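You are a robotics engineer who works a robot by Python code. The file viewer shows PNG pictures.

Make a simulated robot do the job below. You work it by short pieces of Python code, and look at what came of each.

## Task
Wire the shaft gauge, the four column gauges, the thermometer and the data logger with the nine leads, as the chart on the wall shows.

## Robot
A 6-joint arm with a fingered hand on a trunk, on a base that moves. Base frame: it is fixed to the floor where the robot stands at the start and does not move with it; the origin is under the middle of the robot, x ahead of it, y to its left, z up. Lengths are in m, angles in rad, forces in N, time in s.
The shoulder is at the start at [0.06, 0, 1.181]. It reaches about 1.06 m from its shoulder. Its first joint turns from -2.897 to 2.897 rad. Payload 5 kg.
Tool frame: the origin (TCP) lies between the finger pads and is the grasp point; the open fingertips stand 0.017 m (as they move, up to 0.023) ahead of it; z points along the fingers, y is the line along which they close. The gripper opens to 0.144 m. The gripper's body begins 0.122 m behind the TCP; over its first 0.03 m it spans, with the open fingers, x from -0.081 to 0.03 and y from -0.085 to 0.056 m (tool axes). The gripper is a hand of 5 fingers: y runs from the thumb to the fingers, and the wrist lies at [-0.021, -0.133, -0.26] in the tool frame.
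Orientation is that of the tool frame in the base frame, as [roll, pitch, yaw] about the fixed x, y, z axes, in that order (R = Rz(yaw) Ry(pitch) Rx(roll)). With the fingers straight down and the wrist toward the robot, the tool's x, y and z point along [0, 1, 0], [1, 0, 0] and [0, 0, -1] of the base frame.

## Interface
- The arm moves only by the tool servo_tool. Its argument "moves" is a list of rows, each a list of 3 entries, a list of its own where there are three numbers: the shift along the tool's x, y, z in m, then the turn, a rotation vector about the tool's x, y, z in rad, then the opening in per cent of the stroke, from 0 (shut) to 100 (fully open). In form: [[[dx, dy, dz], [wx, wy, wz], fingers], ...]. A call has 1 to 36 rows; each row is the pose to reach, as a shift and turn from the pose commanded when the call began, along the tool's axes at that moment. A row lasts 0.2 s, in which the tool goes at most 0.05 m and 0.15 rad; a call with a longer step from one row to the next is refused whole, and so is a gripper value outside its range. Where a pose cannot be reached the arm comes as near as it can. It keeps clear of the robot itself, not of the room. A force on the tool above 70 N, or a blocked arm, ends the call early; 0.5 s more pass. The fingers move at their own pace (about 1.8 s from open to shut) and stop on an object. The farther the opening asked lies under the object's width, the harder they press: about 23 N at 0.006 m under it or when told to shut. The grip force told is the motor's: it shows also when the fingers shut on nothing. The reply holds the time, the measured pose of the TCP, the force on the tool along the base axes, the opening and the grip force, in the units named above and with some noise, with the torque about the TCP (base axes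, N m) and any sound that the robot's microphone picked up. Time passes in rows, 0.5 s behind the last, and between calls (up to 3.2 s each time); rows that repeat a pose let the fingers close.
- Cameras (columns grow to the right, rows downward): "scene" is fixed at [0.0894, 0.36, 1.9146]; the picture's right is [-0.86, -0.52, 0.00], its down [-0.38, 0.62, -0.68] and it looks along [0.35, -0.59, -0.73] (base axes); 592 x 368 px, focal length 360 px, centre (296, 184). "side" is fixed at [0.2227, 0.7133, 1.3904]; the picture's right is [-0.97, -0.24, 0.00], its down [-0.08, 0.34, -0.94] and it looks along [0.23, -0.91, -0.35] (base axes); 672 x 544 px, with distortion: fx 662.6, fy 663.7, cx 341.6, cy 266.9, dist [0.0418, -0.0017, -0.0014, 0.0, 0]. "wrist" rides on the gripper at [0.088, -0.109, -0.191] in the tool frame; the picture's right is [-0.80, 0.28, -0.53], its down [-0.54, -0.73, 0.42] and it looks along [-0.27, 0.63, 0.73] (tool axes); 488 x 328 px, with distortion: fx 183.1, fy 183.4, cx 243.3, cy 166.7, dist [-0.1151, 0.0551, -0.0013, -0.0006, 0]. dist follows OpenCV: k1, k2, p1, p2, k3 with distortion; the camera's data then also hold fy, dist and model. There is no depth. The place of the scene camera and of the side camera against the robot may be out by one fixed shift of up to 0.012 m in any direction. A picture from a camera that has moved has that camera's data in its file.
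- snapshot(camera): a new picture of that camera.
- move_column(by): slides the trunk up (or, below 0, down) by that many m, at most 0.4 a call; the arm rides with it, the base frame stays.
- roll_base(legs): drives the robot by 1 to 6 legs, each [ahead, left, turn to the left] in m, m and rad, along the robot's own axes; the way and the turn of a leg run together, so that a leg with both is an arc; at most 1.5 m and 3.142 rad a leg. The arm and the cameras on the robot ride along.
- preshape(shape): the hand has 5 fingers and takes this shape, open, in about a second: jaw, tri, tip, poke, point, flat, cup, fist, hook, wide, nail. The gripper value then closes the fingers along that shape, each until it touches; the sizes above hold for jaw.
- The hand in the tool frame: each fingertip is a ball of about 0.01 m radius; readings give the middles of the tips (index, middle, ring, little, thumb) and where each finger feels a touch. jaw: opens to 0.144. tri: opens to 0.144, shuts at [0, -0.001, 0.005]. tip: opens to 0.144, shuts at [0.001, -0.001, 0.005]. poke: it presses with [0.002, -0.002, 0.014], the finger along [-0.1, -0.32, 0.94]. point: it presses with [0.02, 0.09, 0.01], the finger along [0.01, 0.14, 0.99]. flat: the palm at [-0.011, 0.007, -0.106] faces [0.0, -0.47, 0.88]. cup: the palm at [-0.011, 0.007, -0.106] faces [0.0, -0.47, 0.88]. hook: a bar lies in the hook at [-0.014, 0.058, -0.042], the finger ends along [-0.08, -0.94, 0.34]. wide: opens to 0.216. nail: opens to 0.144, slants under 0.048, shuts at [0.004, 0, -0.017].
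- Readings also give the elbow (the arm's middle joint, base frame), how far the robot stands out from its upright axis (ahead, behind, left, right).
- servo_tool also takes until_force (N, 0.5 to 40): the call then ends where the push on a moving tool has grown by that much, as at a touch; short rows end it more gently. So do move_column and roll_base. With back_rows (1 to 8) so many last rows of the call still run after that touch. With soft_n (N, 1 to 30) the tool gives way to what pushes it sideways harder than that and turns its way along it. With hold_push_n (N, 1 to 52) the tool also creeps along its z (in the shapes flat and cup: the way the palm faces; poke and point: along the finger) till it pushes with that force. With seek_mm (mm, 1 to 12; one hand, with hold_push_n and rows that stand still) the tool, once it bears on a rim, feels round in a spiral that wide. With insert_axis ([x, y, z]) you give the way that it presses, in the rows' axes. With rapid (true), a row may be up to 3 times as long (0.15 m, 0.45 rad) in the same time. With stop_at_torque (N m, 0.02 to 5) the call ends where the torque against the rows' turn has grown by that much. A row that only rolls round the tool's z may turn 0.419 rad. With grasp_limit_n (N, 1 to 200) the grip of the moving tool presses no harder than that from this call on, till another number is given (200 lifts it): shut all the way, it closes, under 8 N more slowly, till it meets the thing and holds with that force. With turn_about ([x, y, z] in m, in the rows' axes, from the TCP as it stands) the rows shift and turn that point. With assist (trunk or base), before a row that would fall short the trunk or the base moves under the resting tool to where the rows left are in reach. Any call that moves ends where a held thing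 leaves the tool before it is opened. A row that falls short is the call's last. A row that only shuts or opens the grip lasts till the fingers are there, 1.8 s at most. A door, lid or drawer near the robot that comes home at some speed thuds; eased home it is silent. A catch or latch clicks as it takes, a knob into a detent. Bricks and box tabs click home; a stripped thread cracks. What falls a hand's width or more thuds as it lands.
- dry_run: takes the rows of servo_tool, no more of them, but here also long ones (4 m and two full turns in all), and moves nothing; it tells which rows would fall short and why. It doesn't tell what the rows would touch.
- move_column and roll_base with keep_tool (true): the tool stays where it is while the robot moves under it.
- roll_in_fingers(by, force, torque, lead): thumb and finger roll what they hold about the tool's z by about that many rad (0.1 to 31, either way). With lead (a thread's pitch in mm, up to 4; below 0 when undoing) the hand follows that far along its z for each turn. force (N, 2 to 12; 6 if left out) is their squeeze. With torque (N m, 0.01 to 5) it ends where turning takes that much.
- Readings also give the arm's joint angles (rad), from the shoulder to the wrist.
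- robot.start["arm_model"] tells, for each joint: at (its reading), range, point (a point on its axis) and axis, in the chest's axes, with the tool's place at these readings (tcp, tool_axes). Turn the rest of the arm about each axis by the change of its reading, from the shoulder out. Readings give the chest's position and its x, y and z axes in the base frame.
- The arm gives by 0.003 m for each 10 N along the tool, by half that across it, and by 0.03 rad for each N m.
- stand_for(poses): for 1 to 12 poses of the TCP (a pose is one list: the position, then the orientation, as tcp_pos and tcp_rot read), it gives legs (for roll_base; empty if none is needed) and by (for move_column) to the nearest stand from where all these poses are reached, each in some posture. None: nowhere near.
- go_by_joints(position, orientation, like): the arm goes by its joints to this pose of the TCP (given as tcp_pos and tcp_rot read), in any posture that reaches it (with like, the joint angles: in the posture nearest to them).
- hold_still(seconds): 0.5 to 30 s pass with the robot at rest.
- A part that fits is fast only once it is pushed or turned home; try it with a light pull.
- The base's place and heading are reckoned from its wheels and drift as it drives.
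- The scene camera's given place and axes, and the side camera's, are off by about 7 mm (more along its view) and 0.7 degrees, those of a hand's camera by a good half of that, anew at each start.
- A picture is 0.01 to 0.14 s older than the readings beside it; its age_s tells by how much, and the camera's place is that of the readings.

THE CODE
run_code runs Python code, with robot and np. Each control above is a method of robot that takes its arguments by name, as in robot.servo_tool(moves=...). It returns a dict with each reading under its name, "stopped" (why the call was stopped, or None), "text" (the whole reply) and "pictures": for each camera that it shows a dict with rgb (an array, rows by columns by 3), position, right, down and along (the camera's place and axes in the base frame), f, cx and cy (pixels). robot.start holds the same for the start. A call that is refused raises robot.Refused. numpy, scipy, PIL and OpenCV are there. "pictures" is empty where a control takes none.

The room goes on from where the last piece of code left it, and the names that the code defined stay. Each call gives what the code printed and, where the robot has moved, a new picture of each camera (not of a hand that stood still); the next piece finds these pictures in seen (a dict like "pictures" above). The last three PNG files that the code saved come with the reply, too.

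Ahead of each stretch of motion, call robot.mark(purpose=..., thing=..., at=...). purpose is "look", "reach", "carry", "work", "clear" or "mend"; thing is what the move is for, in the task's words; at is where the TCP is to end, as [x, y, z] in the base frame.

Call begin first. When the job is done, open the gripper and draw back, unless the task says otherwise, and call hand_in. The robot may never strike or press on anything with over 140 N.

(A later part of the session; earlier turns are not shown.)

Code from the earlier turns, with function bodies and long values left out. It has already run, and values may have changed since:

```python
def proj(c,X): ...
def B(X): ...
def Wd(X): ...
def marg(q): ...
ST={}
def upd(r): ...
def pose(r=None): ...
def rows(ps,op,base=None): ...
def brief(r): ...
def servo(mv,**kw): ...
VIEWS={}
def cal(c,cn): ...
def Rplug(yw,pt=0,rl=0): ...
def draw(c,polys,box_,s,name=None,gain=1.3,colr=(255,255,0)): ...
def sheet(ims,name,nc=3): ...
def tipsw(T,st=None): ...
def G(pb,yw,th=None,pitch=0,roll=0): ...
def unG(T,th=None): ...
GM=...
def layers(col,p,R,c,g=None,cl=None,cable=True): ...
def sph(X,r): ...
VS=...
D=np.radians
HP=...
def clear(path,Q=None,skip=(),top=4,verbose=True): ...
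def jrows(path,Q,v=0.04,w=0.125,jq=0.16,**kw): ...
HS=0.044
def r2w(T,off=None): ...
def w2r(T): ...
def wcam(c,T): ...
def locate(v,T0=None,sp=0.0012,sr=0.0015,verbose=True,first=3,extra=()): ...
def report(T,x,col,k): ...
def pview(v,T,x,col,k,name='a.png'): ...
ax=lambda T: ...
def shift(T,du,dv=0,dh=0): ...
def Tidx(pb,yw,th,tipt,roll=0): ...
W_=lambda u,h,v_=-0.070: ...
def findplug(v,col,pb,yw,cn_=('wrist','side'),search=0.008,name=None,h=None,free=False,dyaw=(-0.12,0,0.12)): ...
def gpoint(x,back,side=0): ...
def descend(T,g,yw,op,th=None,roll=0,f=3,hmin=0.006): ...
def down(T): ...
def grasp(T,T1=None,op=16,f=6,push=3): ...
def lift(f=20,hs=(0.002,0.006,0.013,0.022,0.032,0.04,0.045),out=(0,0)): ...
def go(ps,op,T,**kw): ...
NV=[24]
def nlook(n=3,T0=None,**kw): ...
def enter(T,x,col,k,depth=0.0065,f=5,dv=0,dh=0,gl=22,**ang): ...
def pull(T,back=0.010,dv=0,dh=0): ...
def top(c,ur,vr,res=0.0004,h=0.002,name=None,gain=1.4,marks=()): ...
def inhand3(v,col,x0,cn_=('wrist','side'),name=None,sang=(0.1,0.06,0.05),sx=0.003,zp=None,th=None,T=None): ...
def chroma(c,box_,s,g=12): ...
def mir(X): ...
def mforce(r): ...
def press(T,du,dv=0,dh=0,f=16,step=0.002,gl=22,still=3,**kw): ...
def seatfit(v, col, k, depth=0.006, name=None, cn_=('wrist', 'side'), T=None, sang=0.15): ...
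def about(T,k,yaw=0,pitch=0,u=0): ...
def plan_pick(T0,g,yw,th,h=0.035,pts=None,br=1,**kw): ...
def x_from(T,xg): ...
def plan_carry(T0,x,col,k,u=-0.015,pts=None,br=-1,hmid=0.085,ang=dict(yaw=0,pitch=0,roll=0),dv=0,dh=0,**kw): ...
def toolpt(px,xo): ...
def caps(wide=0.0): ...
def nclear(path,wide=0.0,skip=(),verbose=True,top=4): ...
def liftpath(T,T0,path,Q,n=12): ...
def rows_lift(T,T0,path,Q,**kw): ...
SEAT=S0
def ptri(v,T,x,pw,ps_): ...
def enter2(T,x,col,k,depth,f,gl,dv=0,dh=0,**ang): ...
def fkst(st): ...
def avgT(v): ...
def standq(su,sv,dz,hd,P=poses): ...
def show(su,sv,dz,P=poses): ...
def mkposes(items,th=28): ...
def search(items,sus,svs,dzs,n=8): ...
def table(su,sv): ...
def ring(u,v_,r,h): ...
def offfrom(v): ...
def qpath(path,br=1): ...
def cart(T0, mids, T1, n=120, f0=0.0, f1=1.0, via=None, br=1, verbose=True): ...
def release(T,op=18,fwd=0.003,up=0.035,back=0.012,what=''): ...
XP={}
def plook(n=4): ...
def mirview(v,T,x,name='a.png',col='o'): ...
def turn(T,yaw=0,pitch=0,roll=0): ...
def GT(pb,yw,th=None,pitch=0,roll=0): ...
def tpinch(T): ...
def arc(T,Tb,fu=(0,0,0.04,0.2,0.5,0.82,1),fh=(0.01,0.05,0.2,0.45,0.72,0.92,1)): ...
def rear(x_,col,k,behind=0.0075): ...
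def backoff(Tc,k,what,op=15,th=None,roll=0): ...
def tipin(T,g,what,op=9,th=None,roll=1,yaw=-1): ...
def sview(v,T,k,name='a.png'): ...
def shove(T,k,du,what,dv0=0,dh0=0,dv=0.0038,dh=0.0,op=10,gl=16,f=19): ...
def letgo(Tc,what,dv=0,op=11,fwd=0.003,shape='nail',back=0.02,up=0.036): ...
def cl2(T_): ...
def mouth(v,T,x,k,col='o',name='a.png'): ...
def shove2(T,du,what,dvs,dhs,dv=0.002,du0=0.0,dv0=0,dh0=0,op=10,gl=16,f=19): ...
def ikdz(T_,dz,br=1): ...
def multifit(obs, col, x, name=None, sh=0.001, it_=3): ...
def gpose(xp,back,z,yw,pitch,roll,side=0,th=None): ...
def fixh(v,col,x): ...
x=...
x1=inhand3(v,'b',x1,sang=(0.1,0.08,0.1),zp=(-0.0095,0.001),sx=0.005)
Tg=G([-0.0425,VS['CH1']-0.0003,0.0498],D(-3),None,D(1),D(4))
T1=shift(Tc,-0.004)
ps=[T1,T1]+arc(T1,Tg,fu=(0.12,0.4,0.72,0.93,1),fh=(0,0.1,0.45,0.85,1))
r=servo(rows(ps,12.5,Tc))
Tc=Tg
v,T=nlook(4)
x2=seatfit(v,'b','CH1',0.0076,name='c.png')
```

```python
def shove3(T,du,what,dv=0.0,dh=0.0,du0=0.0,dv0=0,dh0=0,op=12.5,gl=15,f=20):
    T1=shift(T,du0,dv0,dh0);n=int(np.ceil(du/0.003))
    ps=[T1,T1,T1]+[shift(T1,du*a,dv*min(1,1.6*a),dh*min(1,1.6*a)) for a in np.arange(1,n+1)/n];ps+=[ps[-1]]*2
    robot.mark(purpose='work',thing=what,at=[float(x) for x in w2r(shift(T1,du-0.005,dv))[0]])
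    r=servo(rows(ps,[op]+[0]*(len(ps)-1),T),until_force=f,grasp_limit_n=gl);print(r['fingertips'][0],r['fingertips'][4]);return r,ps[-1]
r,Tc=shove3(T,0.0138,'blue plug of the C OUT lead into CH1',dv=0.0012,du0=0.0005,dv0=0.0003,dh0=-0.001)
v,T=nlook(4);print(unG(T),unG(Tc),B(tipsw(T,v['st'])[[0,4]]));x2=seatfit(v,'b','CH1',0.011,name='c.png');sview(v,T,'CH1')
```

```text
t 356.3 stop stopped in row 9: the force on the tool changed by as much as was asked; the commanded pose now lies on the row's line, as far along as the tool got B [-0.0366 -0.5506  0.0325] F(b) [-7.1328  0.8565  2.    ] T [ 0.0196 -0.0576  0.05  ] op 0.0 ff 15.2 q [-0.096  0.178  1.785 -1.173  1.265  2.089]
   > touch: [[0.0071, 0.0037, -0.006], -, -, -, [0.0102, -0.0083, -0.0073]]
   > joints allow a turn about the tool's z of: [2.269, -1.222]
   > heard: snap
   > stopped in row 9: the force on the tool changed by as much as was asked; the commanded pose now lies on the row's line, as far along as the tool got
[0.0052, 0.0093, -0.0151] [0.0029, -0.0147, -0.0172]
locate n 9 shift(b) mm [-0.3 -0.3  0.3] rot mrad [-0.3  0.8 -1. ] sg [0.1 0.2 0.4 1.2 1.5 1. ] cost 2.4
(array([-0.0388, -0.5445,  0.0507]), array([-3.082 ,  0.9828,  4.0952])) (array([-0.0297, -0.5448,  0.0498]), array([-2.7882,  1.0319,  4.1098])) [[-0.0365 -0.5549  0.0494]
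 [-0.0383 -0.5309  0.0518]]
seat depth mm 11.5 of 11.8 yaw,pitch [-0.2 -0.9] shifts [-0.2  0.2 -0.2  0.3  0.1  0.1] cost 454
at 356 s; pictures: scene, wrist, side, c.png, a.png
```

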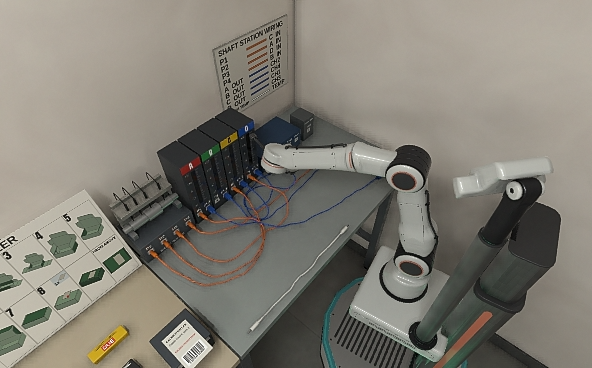

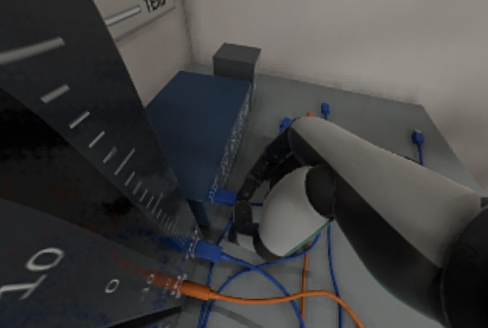

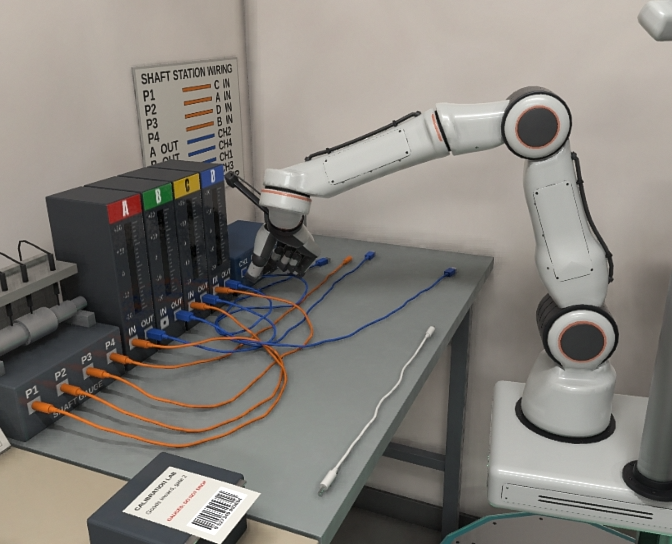

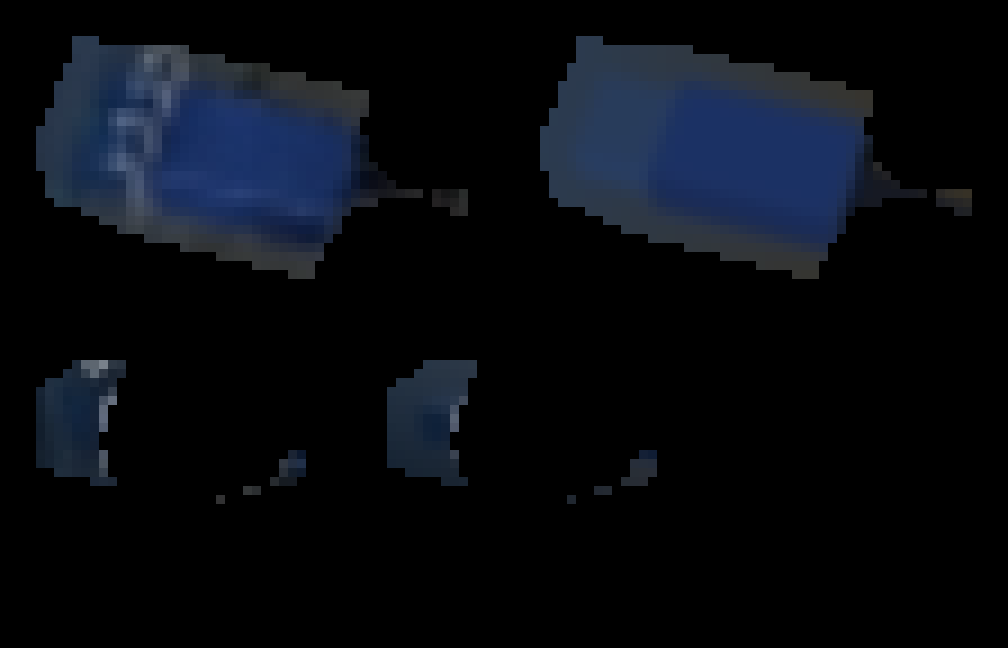

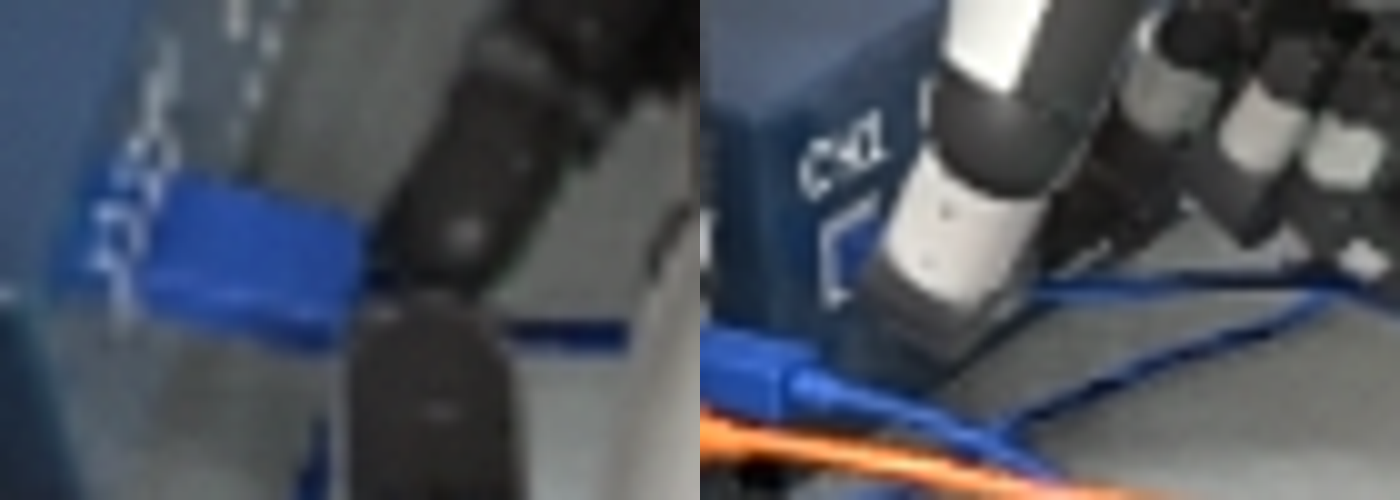

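```python
Tc=shift(T,0.003,0,-0.0005)
f_=pull(Tc,0.007,-0.0005,0);Tc=shift(Tc,-0.007,-0.0005,0);print(mforce(ST).round(1),ST['fingertips'][0],ST['fingertips'][4])
v,T=nlook(3);print(unG(T),unG(Tc));x2=seatfit(v,'b','CH1',0.011)
```

```text
t 357.4 stop None B [-0.0424 -0.5514  0.0324] F(b) [ 4.8485 -0.5219  1.    ] T [-0.0097  0.0592 -0.01  ] op 0.0 ff 14.7 q [-0.098  0.166  1.803 -1.173  1.265  2.093]
   > mean force: [3.5, -1.66, 0.1]
   > touch: [[0.0077, 0.0013, -0.0073], -, -, -, [0.0073, -0.0059, -0.0073]]
   > joints allow a turn about the tool's z of: [2.269, -1.222]
[ 3.7 -1.1  0.1] [0.0054, 0.0069, -0.0156] [0.0038, -0.0128, -0.0182]
locate n 9 shift(b) mm [ 0.1  0.1 -0.2] rot mrad [ 0.   1.  -0.5] sg [0.2 0.2 0.4 1.2 1.6 1. ] cost 2.2
(array([-0.0434, -0.5449,  0.0496]), array([-3.0634,  0.806 ,  4.1551])) (array([-0.0428, -0.545 ,  0.0502]), array([-3.082 ,  0.9828,  4.0952]))
seat depth mm 7.6 of 11.8 yaw,pitch [-7.1 -6.8] shifts [ 0.1  0.1 -0.  -0.2 -0.1  0.1] cost 621
at 357 s; pictures: scene, wrist, side
```

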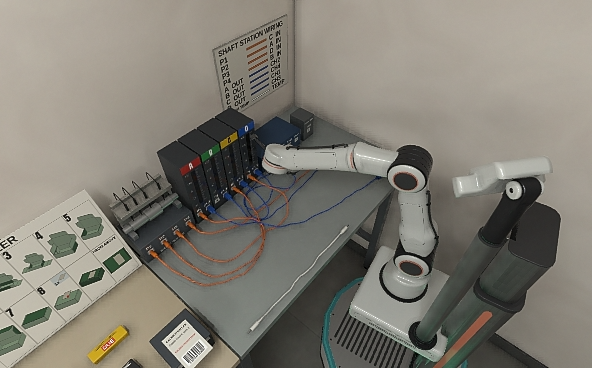

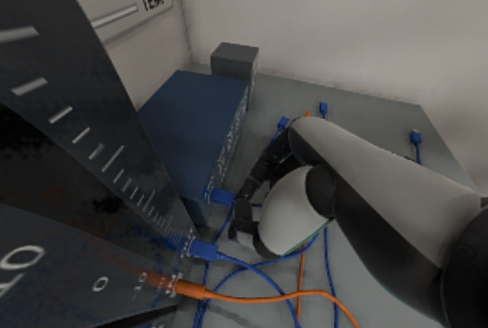

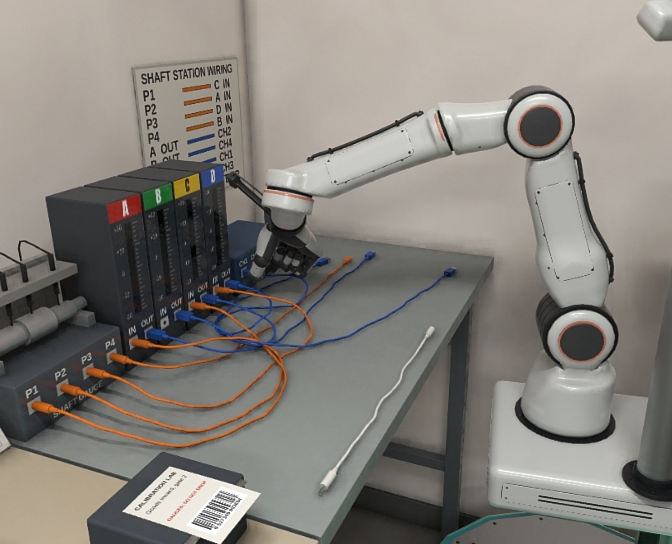

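```python
def seatview(vs,k,col,name='a.png',depth=None):
    ims=[]
    for v_ in vs:
        c=wcam(v_['wrist'],v_['T']);p=Wd([0,VS[k],HS]);uw=proj(c,p)[0];R_=Rplug(0,0,0)
        pol=[X for X,_ in layers(col,p+R_[:,0]*(0 if depth is None else depth-GM[col][3]),R_,c,cable=False) if len(X)>4][:3]
        ims+=[draw(c,[],(uw[0]-15,uw[1]-18,uw[0]+45,uw[1]+24),11,gain=2.2),draw(c,pol,(uw[0]-15,uw[1]-18,uw[0]+45,uw[1]+24),11,gain=2.2)]
    sheet(ims,name,2)
seatview([VIEWS['v%d'%(NV[0]-1)],v],'CH1','b')
```

```text
at 357 s; pictures: a.png
```

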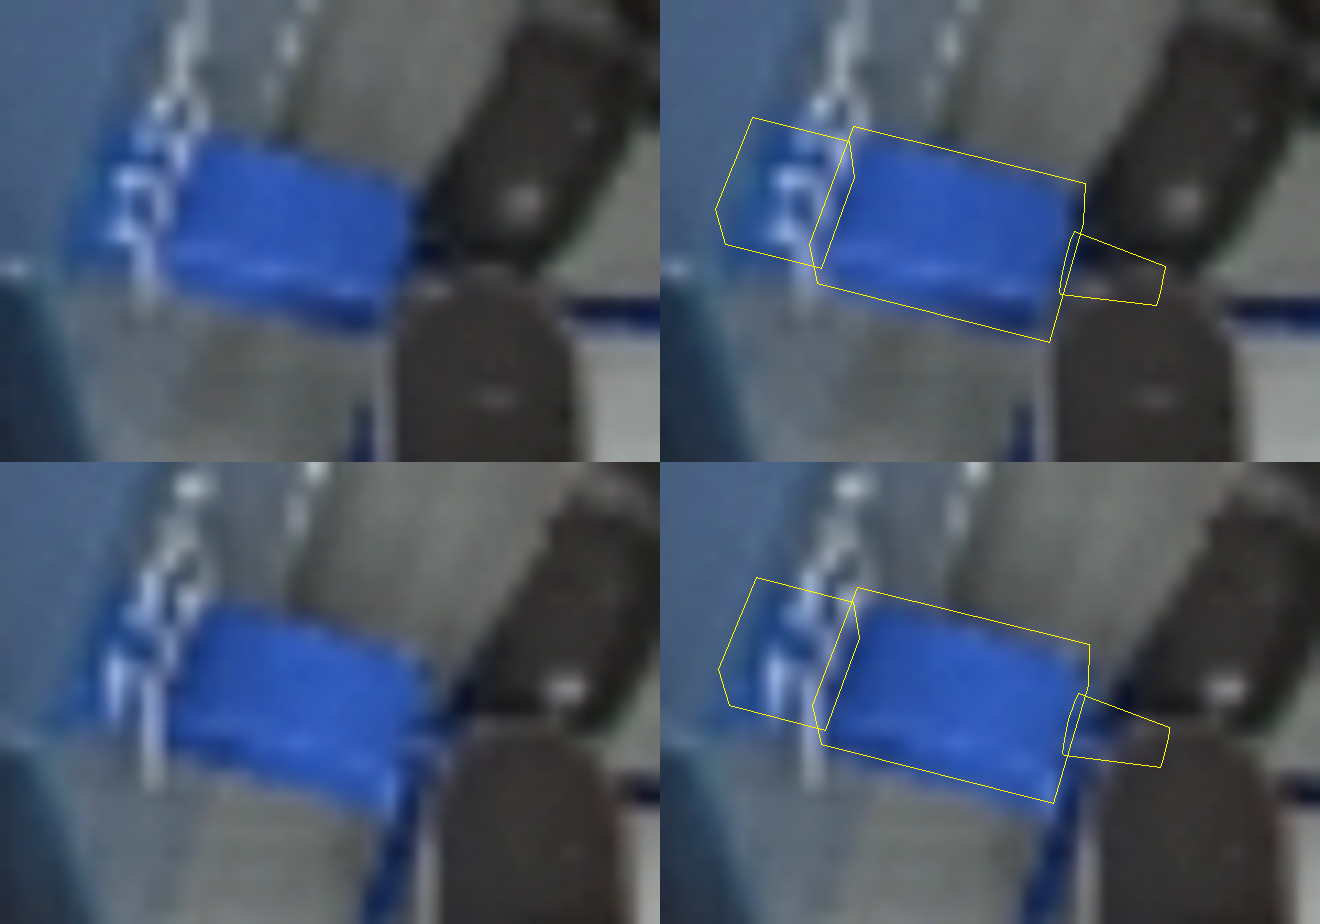

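```python
SEAT['CH1']='b'
XP['R1']=multifit([('v%d'%n_,'wrist',0.0012) for n_ in (81,82)]+[('v93','side',0.001)],'b',np.r_[XP['R1'][:4],0,0],name='a.png');XP['R1'][3:]=[0.0042,0,0]
for th_ in (20,24):
  for yw_ in (-108,-112,-116):
    for rl in (5,8,11):
        T_=G([*gpoint(XP['R1'],0.023),0.0135],D(yw_),D(th_),0,D(rl));o=[(a,round(d_*1000)) for a,(d_,i) in clear([T_,shift(T_,0,0,0.02)],top=12,verbose=False) if a[1]!='table'][:2]
        print(th_,yw_,rl,[(dz,round(marg(ikdz(T_,dz)),2)) for dz in (0,0.04,0.08,0.12)],o)
```

```text
front [-0.0836 -0.7728  0.0031] ypr [-108.    -0.6   -0.7] shifts [[0.3, 0.6, -0.6], [-0.2, 1.1, 0.1], [-1.0, -0.5, 0.3]] 750
20 -108 5 [(0, -9), (0.04, -0.11), (0.08, 0.21), (0.12, 0.39)] [(('tmcp', 'logger'), 3), (('ip', 'logger'), 17)]
20 -108 8 [(0, -0.19), (0.04, 0.21), (0.08, 0.4), (0.12, 0.45)] [(('tmcp', 'logger'), 6), (('ip', 'logger'), 18)]
20 -108 11 [(0, 0.19), (0.04, 0.4), (0.08, 0.44), (0.12, 0.34)] [(('tmcp', 'logger'), 9), (('ip', 'logger'), 18)]
20 -112 5 [(0, -9), (0.04, -9), (0.08, 0.1), (0.12, 0.31)] [(('tmcp', 'logger'), 3), (('tmcp', 'thermo'), 17)]
20 -112 8 [(0, -9), (0.04, 0.11), (0.08, 0.33), (0.12, 0.44)] [(('tmcp', 'logger'), 6), (('ip', 'thermo'), 19)]
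20 -112 11 [(0, 0.07), (0.04, 0.33), (0.08, 0.43), (0.12, 0.32)] [(('tmcp', 'logger'), 8), (('ip', 'thermo'), 20)]
20 -116 5 [(0, -9), (0.04, -9), (0.08, -0.04), (0.12, 0.23)] [(('tmcp', 'logger'), 4), (('tmcp', 'thermo'), 14)]
20 -116 8 [(0, -9), (0.04, -0.03), (0.08, 0.25), (0.12, 0.42)] [(('tmcp', 'logger'), 6), (('tmcp', 'thermo'), 17)]
20 -116 11 [(0, -0.09), (0.04, 0.25), (0.08, 0.41), (0.12, 0.3)] [(('tmcp', 'logger'), 9), (('tmcp', 'thermo'), 20)]
24 -108 5 [(0, -9), (0.04, -0.21), (0.08, 0.18), (0.12, 0.35)] [(('tmcp', 'logger'), 2), (('ip', 'logger'), 17)]
24 -108 8 [(0, -9), (0.04, 0.18), (0.08, 0.37), (0.12, 0.42)] [(('tmcp', 'logger'), 4), (('ip', 'logger'), 17)]
24 -108 11 [(0, 0.15), (0.04, 0.37), (0.08, 0.41), (0.12, 0.31)] [(('tmcp', 'logger'), 7), (('ip', 'logger'), 18)]
24 -112 5 [(0, -9), (0.04, -9), (0.08, 0.03), (0.12, 0.26)] [(('tmcp', 'logger'), 1), (('ip', 'thermo'), 19)]
24 -112 8 [(0, -9), (0.04, 0.04), (0.08, 0.28), (0.12, 0.43)] [(('tmcp', 'logger'), 4), (('ip', 'thermo'), 19)]
24 -112 11 [(0, -0.0), (0.04, 0.28), (0.08, 0.41), (0.12, 0.3)] [(('tmcp', 'logger'), 7), (('ip', 'thermo'), 20)]
24 -116 5 [(0, -9), (0.04, -9), (0.08, -9), (0.12, 0.15)] [(('tmcp', 'logger'), 1), (('tmcp', 'thermo'), 15)]
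24 -116 8 [(0, -9), (0.04, -9), (0.08, 0.18), (0.12, 0.36)] [(('tmcp', 'logger'), 4), (('tmcp', 'thermo'), 18)]
24 -116 11 [(0, -9), (0.04, 0.18), (0.08, 0.38), (0.12, 0.29)] [(('tmcp', 'logger'), 7), (('ip', 'thermo'), 20)]
at 357 s; pictures: a.png
```

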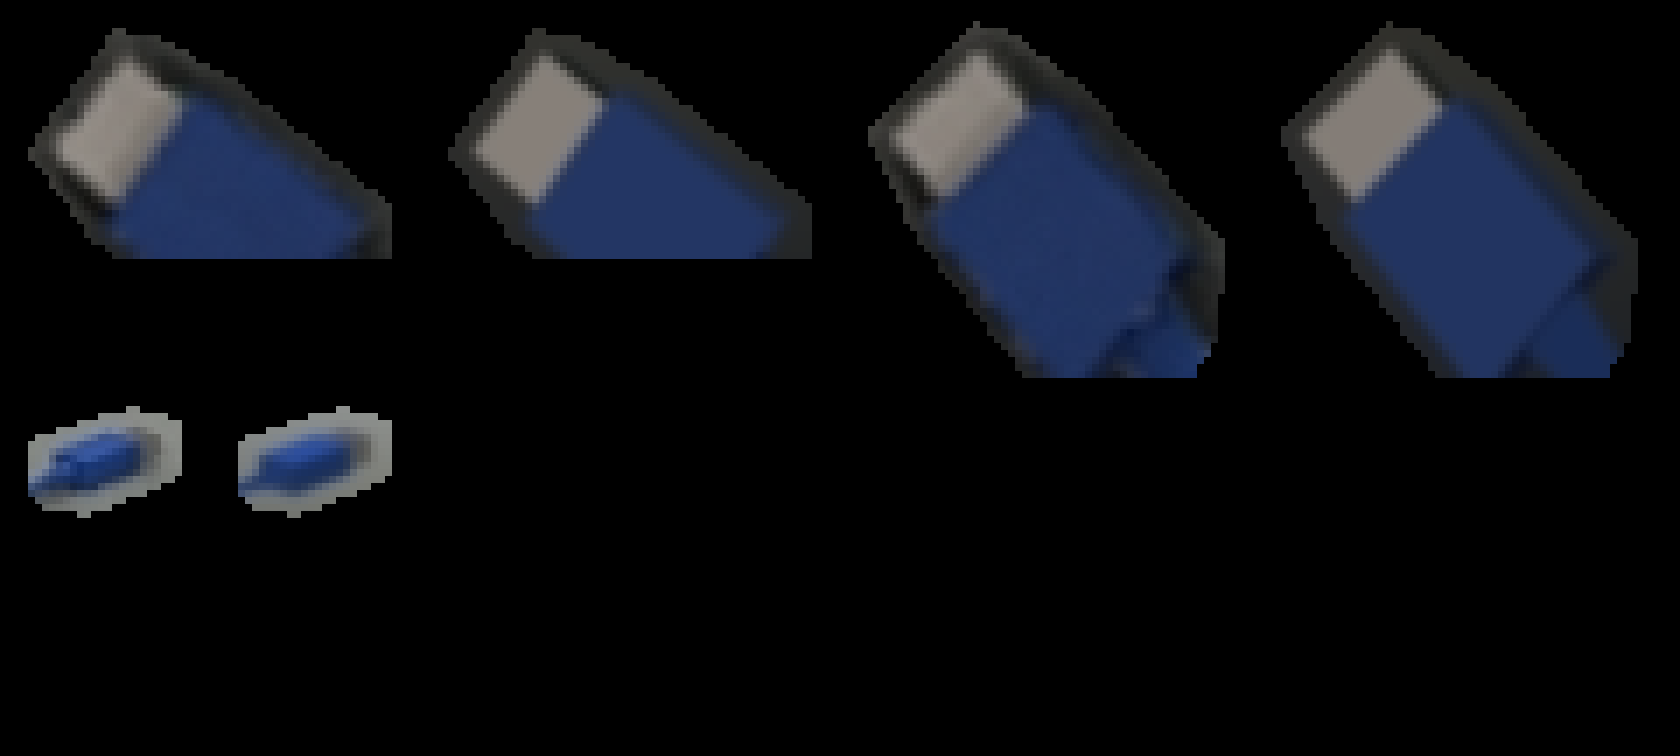

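```python
ims=[]
for k in ('L7pre','L8g'):
    v_=VIEWS[k];T_=v_.get('T',None) or r2w(pose(v_['st']));c2=cal(v_['side'],'side');uv=proj(c2,T_[0])[0];print(k,unG(T_),v_['st']['opening'])
    pol=[T_[0]+sph(np.array(HP[n][0]),HP[n][1])@T_[1].T for n in ('thumb','ip','tmcp','tbase','idx','dip','pip','cam')]
    ims.append(draw(c2,pol,(uv[0]-90,uv[1]-170,uv[0]+90,uv[1]+15),4,gain=1.5))
sheet(ims,'a.png',2)
```

```text
L7pre (array([-0.2929, -0.2026,  0.0363]), array([83.9161, -3.56  , -0.013 ])) 0.0194
L8g (array([-0.3625, -0.157 ,  0.0104]), array([87.3872,  1.3187,  0.0525])) 0.0117
at 357 s; pictures: a.png
```

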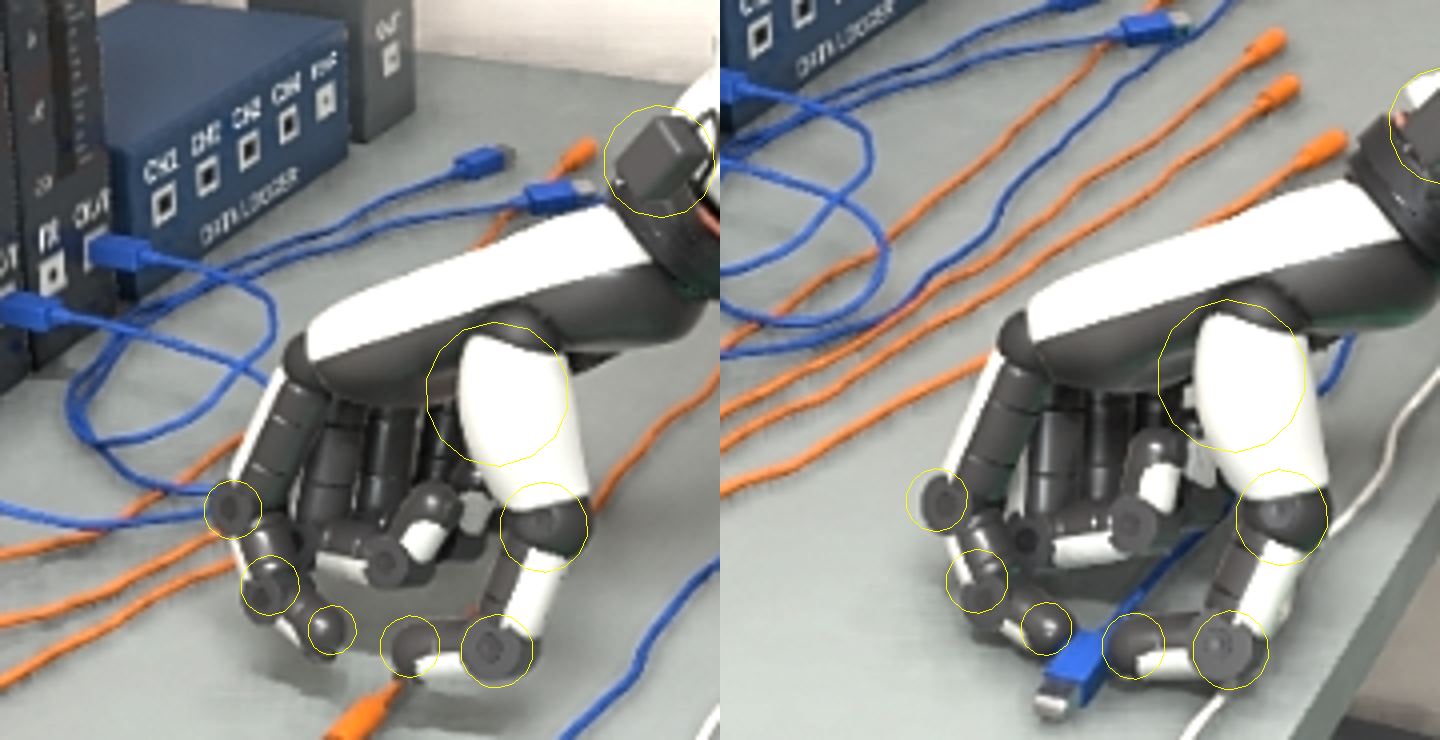

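```python
Tb=shift(T,-0.004,0,0.07)
robot.mark(purpose='clear',thing='blue plug seated in CH1',at=[float(x_) for x_ in w2r(Tb)[0]])
r=servo(rows([shift(Tc,0.0005),shift(Tc,0,0,0.0005),shift(Tc,-0.003,0,0.004)],15,Tc))
r=upd(robot.move_column(by=0.066));brief(r)
v,T=nlook(4);print(unG(T));seatview([v],'CH1','b',name='b.png')
xg=XP['R1'];TH1=D(24)
Tg=G([*gpoint(xg,0.0235,-0.001),0.0135],D(-109),TH1,0,D(9));T1=shift(Tg,-0.004,0,0.02)
for mids,f0,f1 in (([(-0.125,-0.62,0.10),(-0.14,-0.715,0.065)],0.03,0.9),([(-0.135,-0.61,0.10),(-0.15,-0.71,0.065)],0.03,0.88)):
    try:
        path,Q=cart(T,mids,T1,f0=f0,f1=f1);print(len(jrows(path,Q)),min(marg(q) for q in Q))
    except AssertionError: print('no ik')
top(cal(v['side'],'side'),(-0.46,0.02),(-0.2,-0.95),res=0.0006,name='a.png')
```

```text
t 359.4 stop None B [-0.0451 -0.5524  0.0354] F(b) [ 0.2976  0.6568 -0.2   ] T [ 0.    0.   -0.04] op 0.0224 ff 0.0 q [-0.099  0.154  1.808 -1.171  1.271  2.087]
   > joints allow a turn about the tool's z of: [2.269, -1.222]
t 360.8 stop None B [-0.0455 -0.5508  0.1014] F(b) [0.1002 0.6245 0.5   ] T [-0.0231 -0.0443  0.01  ] op 0.0224 ff 0.0 q [-0.099  0.154  1.81  -1.171  1.272  2.087]
locate n 10 shift(b) mm [-0.5 -0.3  0.5] rot mrad [-0.5  0.7 -1.2] sg [0.2 0.2 0.5 1.2 1.4 1.2] cost 2.6
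(array([-0.0478, -0.5453,  0.119 ]), array([-3.1072,  0.845 ,  4.0658]))
clear [(('tmcp', 'logger'), 0.009, 119), (('wrist', 'cols'), 0.02, 74), (('ip', 'logger'), 0.021, 119), (('ip', 'thermo'), 0.023, 119), (('tmcp', 'thermo'), 0.026, 119)]
plug clear mm [(('idx', 'CH1'), 62.5, 0), (('thumb', 'CH1'), 63.8, 6), (('idx2', 'CH1'), 72.3, 0), (('thumb', 'DO'), 72.8, 0)]
qmin [-0.1   0.11  0.82 -1.33  1.26  2.08] qmax [ 0.34  0.91  1.86 -1.15  2.6   2.54]
20 0.2672657673330048
clear [(('tmcp', 'logger'), 0.009, 119), (('ip', 'logger'), 0.021, 119), (('ip', 'thermo'), 0.023, 119), (('wrist', 'cols'), 0.025, 73), (('tmcp', 'thermo'), 0.026, 119)]
plug clear mm [(('idx', 'CH1'), 62.5, 0), (('thumb', 'CH1'), 63.8, 0), (('idx2', 'CH1'), 72.3, 0), (('thumb', 'DO'), 72.8, 0)]
qmin [-0.1   0.1   0.82 -1.33  1.26  2.08] qmax [ 0.34  0.91  1.88 -1.13  2.6   2.57]
20 0.2672661795098361
at 361 s; pictures: scene, wrist, side, b.png, a.png
```

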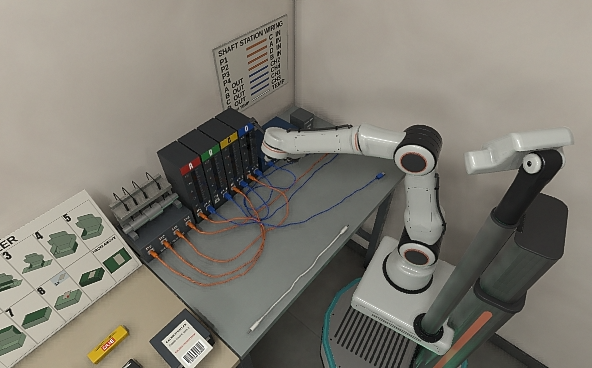

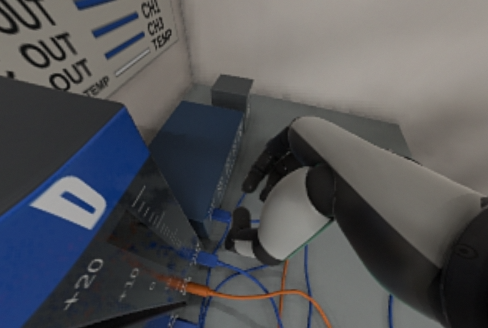

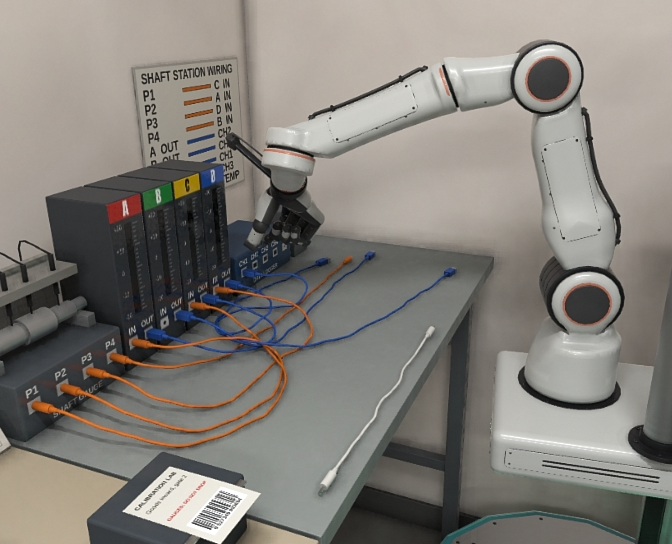

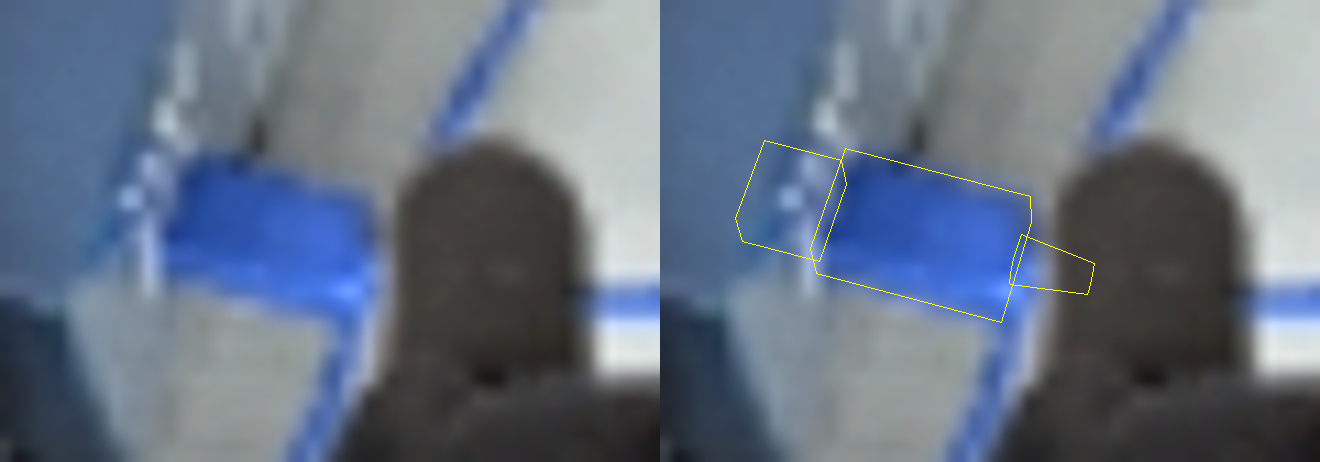

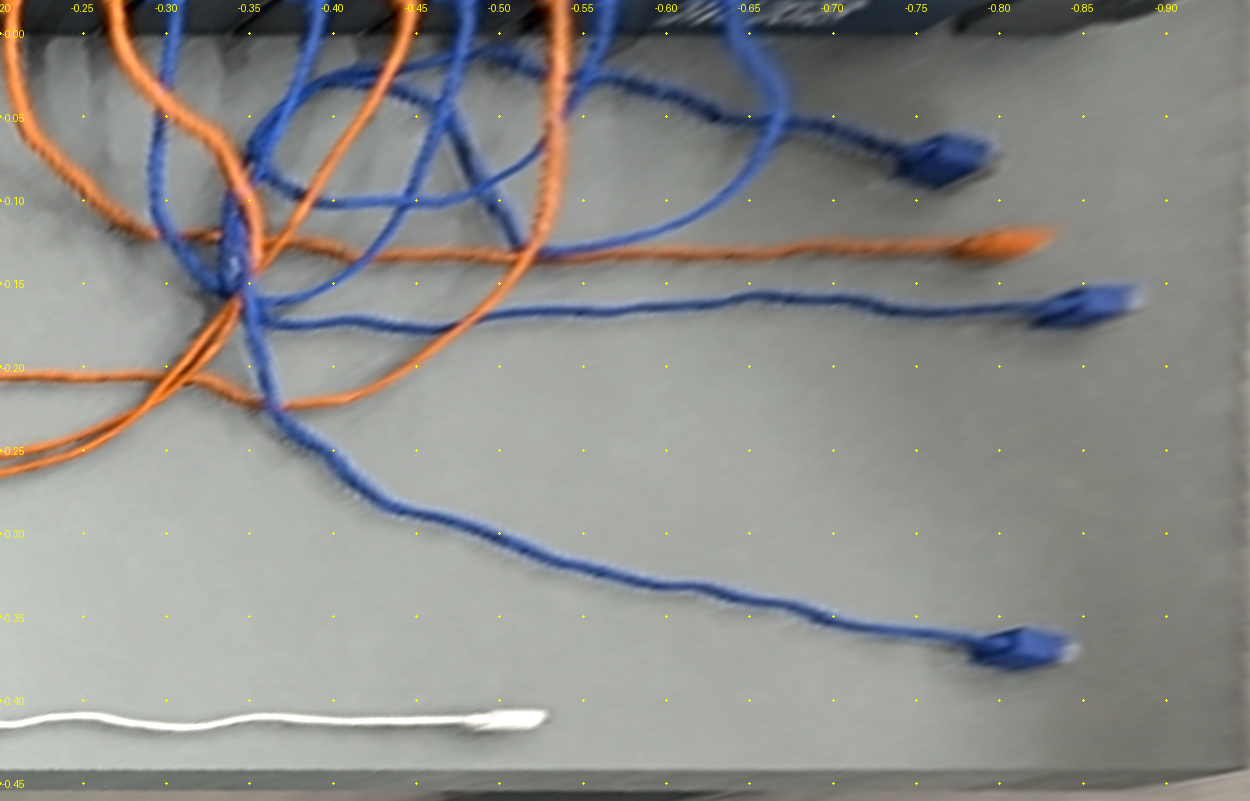

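```python
ps=jrows(path,Q)
robot.mark(purpose='reach',thing='free blue plug of the D OUT lead',at=[float(x_) for x_ in w2r(Tg)[0]])
r=go(ps,15,T)
v,T=plook(4);print(unG(T,TH1));Tl=locate(v);print(unG(Tl,TH1));v['T']=T
xg=findplug(v,'b',xg[:2],xg[2],cn_=('wrist',),name='b.png',search=0.004)
c2=cal(v['side'],'side');uv=proj(c2,T[0])[0]
pol=[T[0]+sph(np.array(HP[n][0]),HP[n][1])@T[1].T for n in ('thumb','ip','tmcp')]
c3=cal(v['scene'],'scene');u3=proj(c3,T[0])[0]
sheet([draw(c2,pol,(uv[0]-70,uv[1]-70,uv[0]+40,uv[1]+25),7,gain=1.5),draw(wcam(v['wrist'],T),[],(160,170,360,328),4,gain=2)],'a.png',2)
```

```text
t 365.3 stop None B [-0.0828 -0.7612  0.015 ] F(b) [-0.2136  0.0663 -0.9   ] T [-0.0049  0.0296 -0.01  ] op 0.0224 ff 0.0 q [ 0.332  0.913  0.817 -1.326  2.594  2.379]
   > joints allow a turn about the tool's z of: [0.349, -3.316]
(array([-0.0791, -0.7522,  0.0329]), array([-108.9424,   -0.0797,    8.846 ]))
locate n 0 shift(b) mm [ 0. -0.  0.] rot mrad [ 0. -0. -0.] sg [1.2 1.2 1.2 1.5 1.5 1.5] cost 0.0
(array([-0.0791, -0.7522,  0.0329]), array([-108.9424,   -0.0797,    8.846 ]))
plug front [-0.0822 -0.77    0.0042] yaw,pitch,roll [-103.6    0.     0. ] cost 180 n [590]
at 365 s; pictures: scene, wrist, side, b.png, a.png
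```

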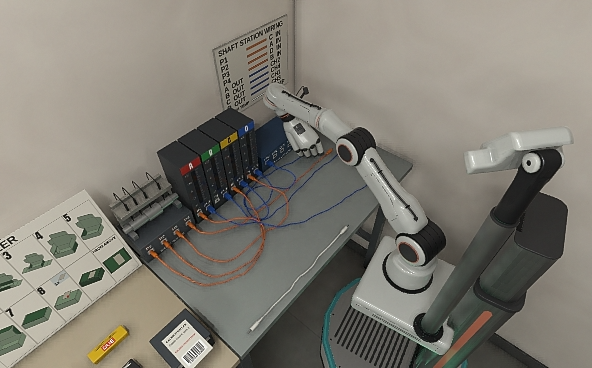

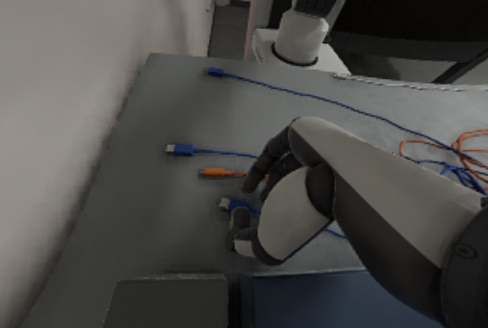

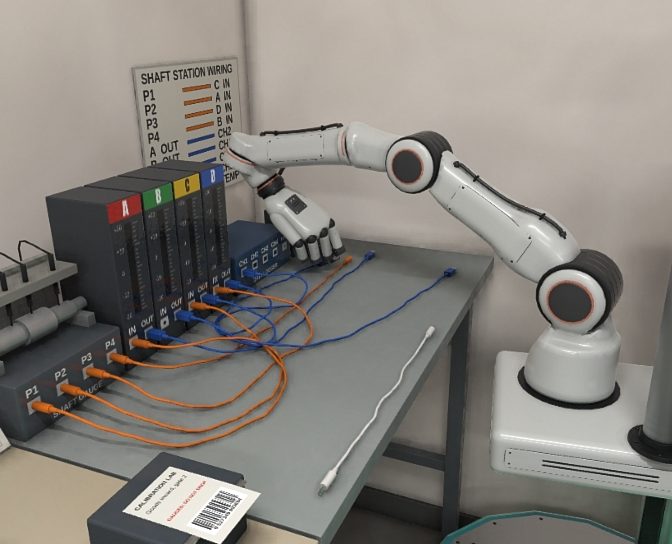

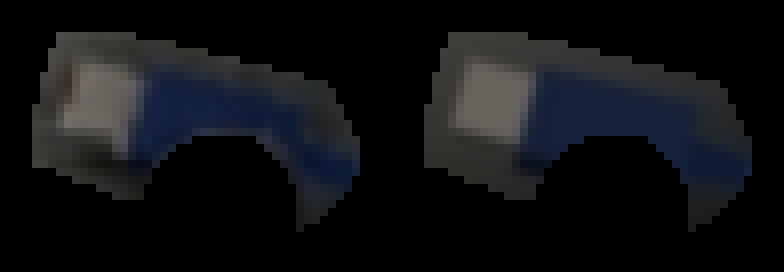

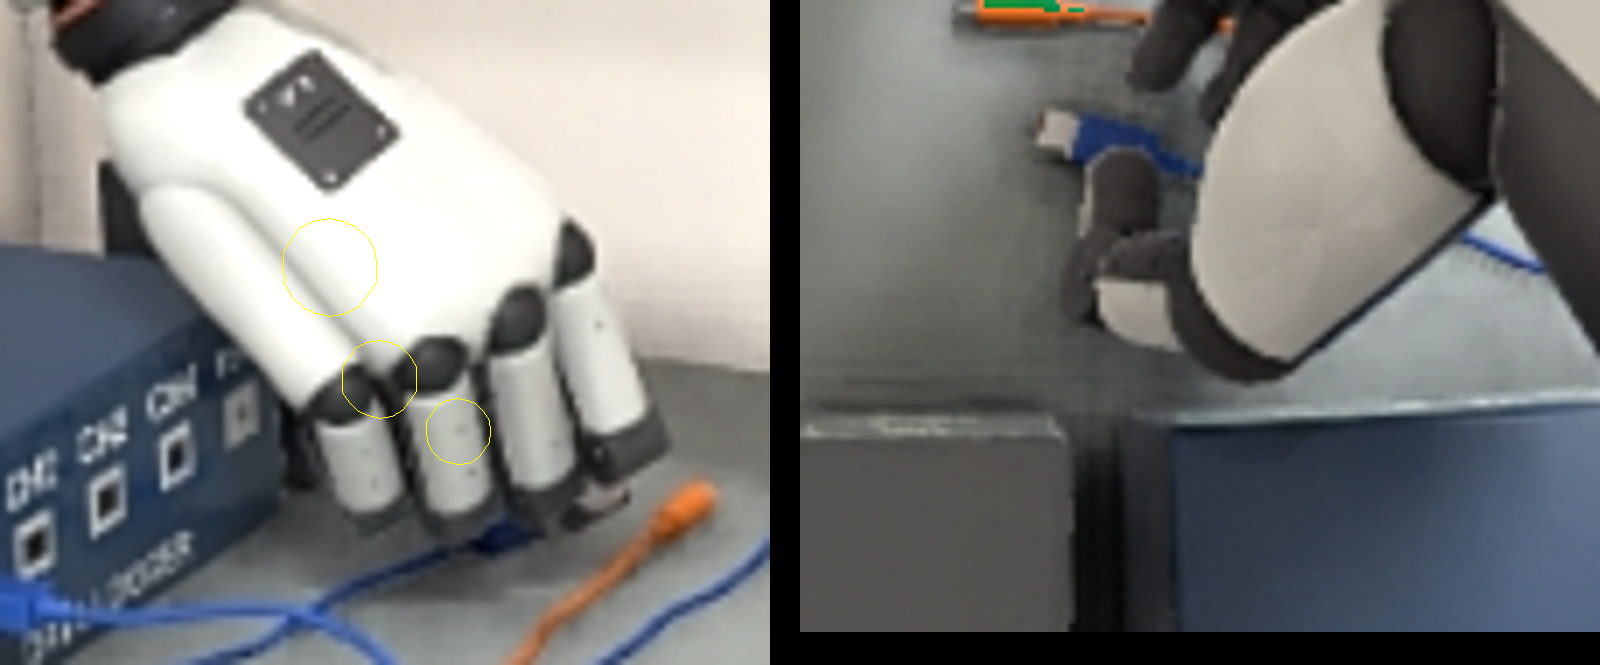

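```python
g=gpoint(xg,0.0235,-0.0012);yw=D(-106)
clear([G([*g,h_],yw,TH1,0,D(9)) for h_ in (0.03,0.02,0.0135)])
r=descend(T,g,yw,14.5,th=TH1,roll=D(9),hmin=0.009)
v,T=plook(4);print(unG(T,TH1),r['fingertips'][0],r['fingertips'][4])
xg2=findplug(v,'b',xg[:2],xg[2],cn_=('wrist',),search=0,name='b.png')
TH=TH1;print(x_from(T,xg2))
sheet([draw(wcam(v['wrist'],T),[],(160,150,360,328),5,gain=2)],'a.png',2)
```

```text
clear [(('tmcp', 'logger'), 0.005, 1), (('lit', 'table'), 0.011, 2), (('ring', 'table'), 0.013, 2), (('mid', 'table'), 0.015, 2)]
t 367.3 stop stopped in row 8: the force on the tool changed by as much as was asked; the commanded pose now lies on the row's line, as far along as the tool got B [-0.0801 -0.7563 -0.0041] F(b) [-0.0825 -0.1149  0.9   ] T [ 0.0099  0.0016 -0.01  ] op 0.0219 ff 0.0 q [ 0.318  0.899  0.885 -1.229  2.45   2.47 ]
   > touch: [[-0.0043, 0.0272, -0.0084], -, -, -, -]
   > joints allow a turn about the tool's z of: [0.349, -3.316]
   > stopped in row 8: the force on the tool changed by as much as was asked; the commanded pose now lies on the row's line, as far along as the tool got
(array([-0.0758, -0.7482,  0.014 ]), array([-105.8953,   -0.0459,    9.1732])) [0.0036, 0.0209, -0.0155] [0.0029, -0.0215, -0.0177]
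plug front [-0.0818 -0.7707  0.0042] yaw,pitch,roll [-104.6    0.     0. ] cost 282 n [743]
[ 0.0232 -0.0011 -0.0097  0.0219 -0.0027 -0.1601]
at 367 s; pictures: scene, wrist, side, b.png, a.png
```

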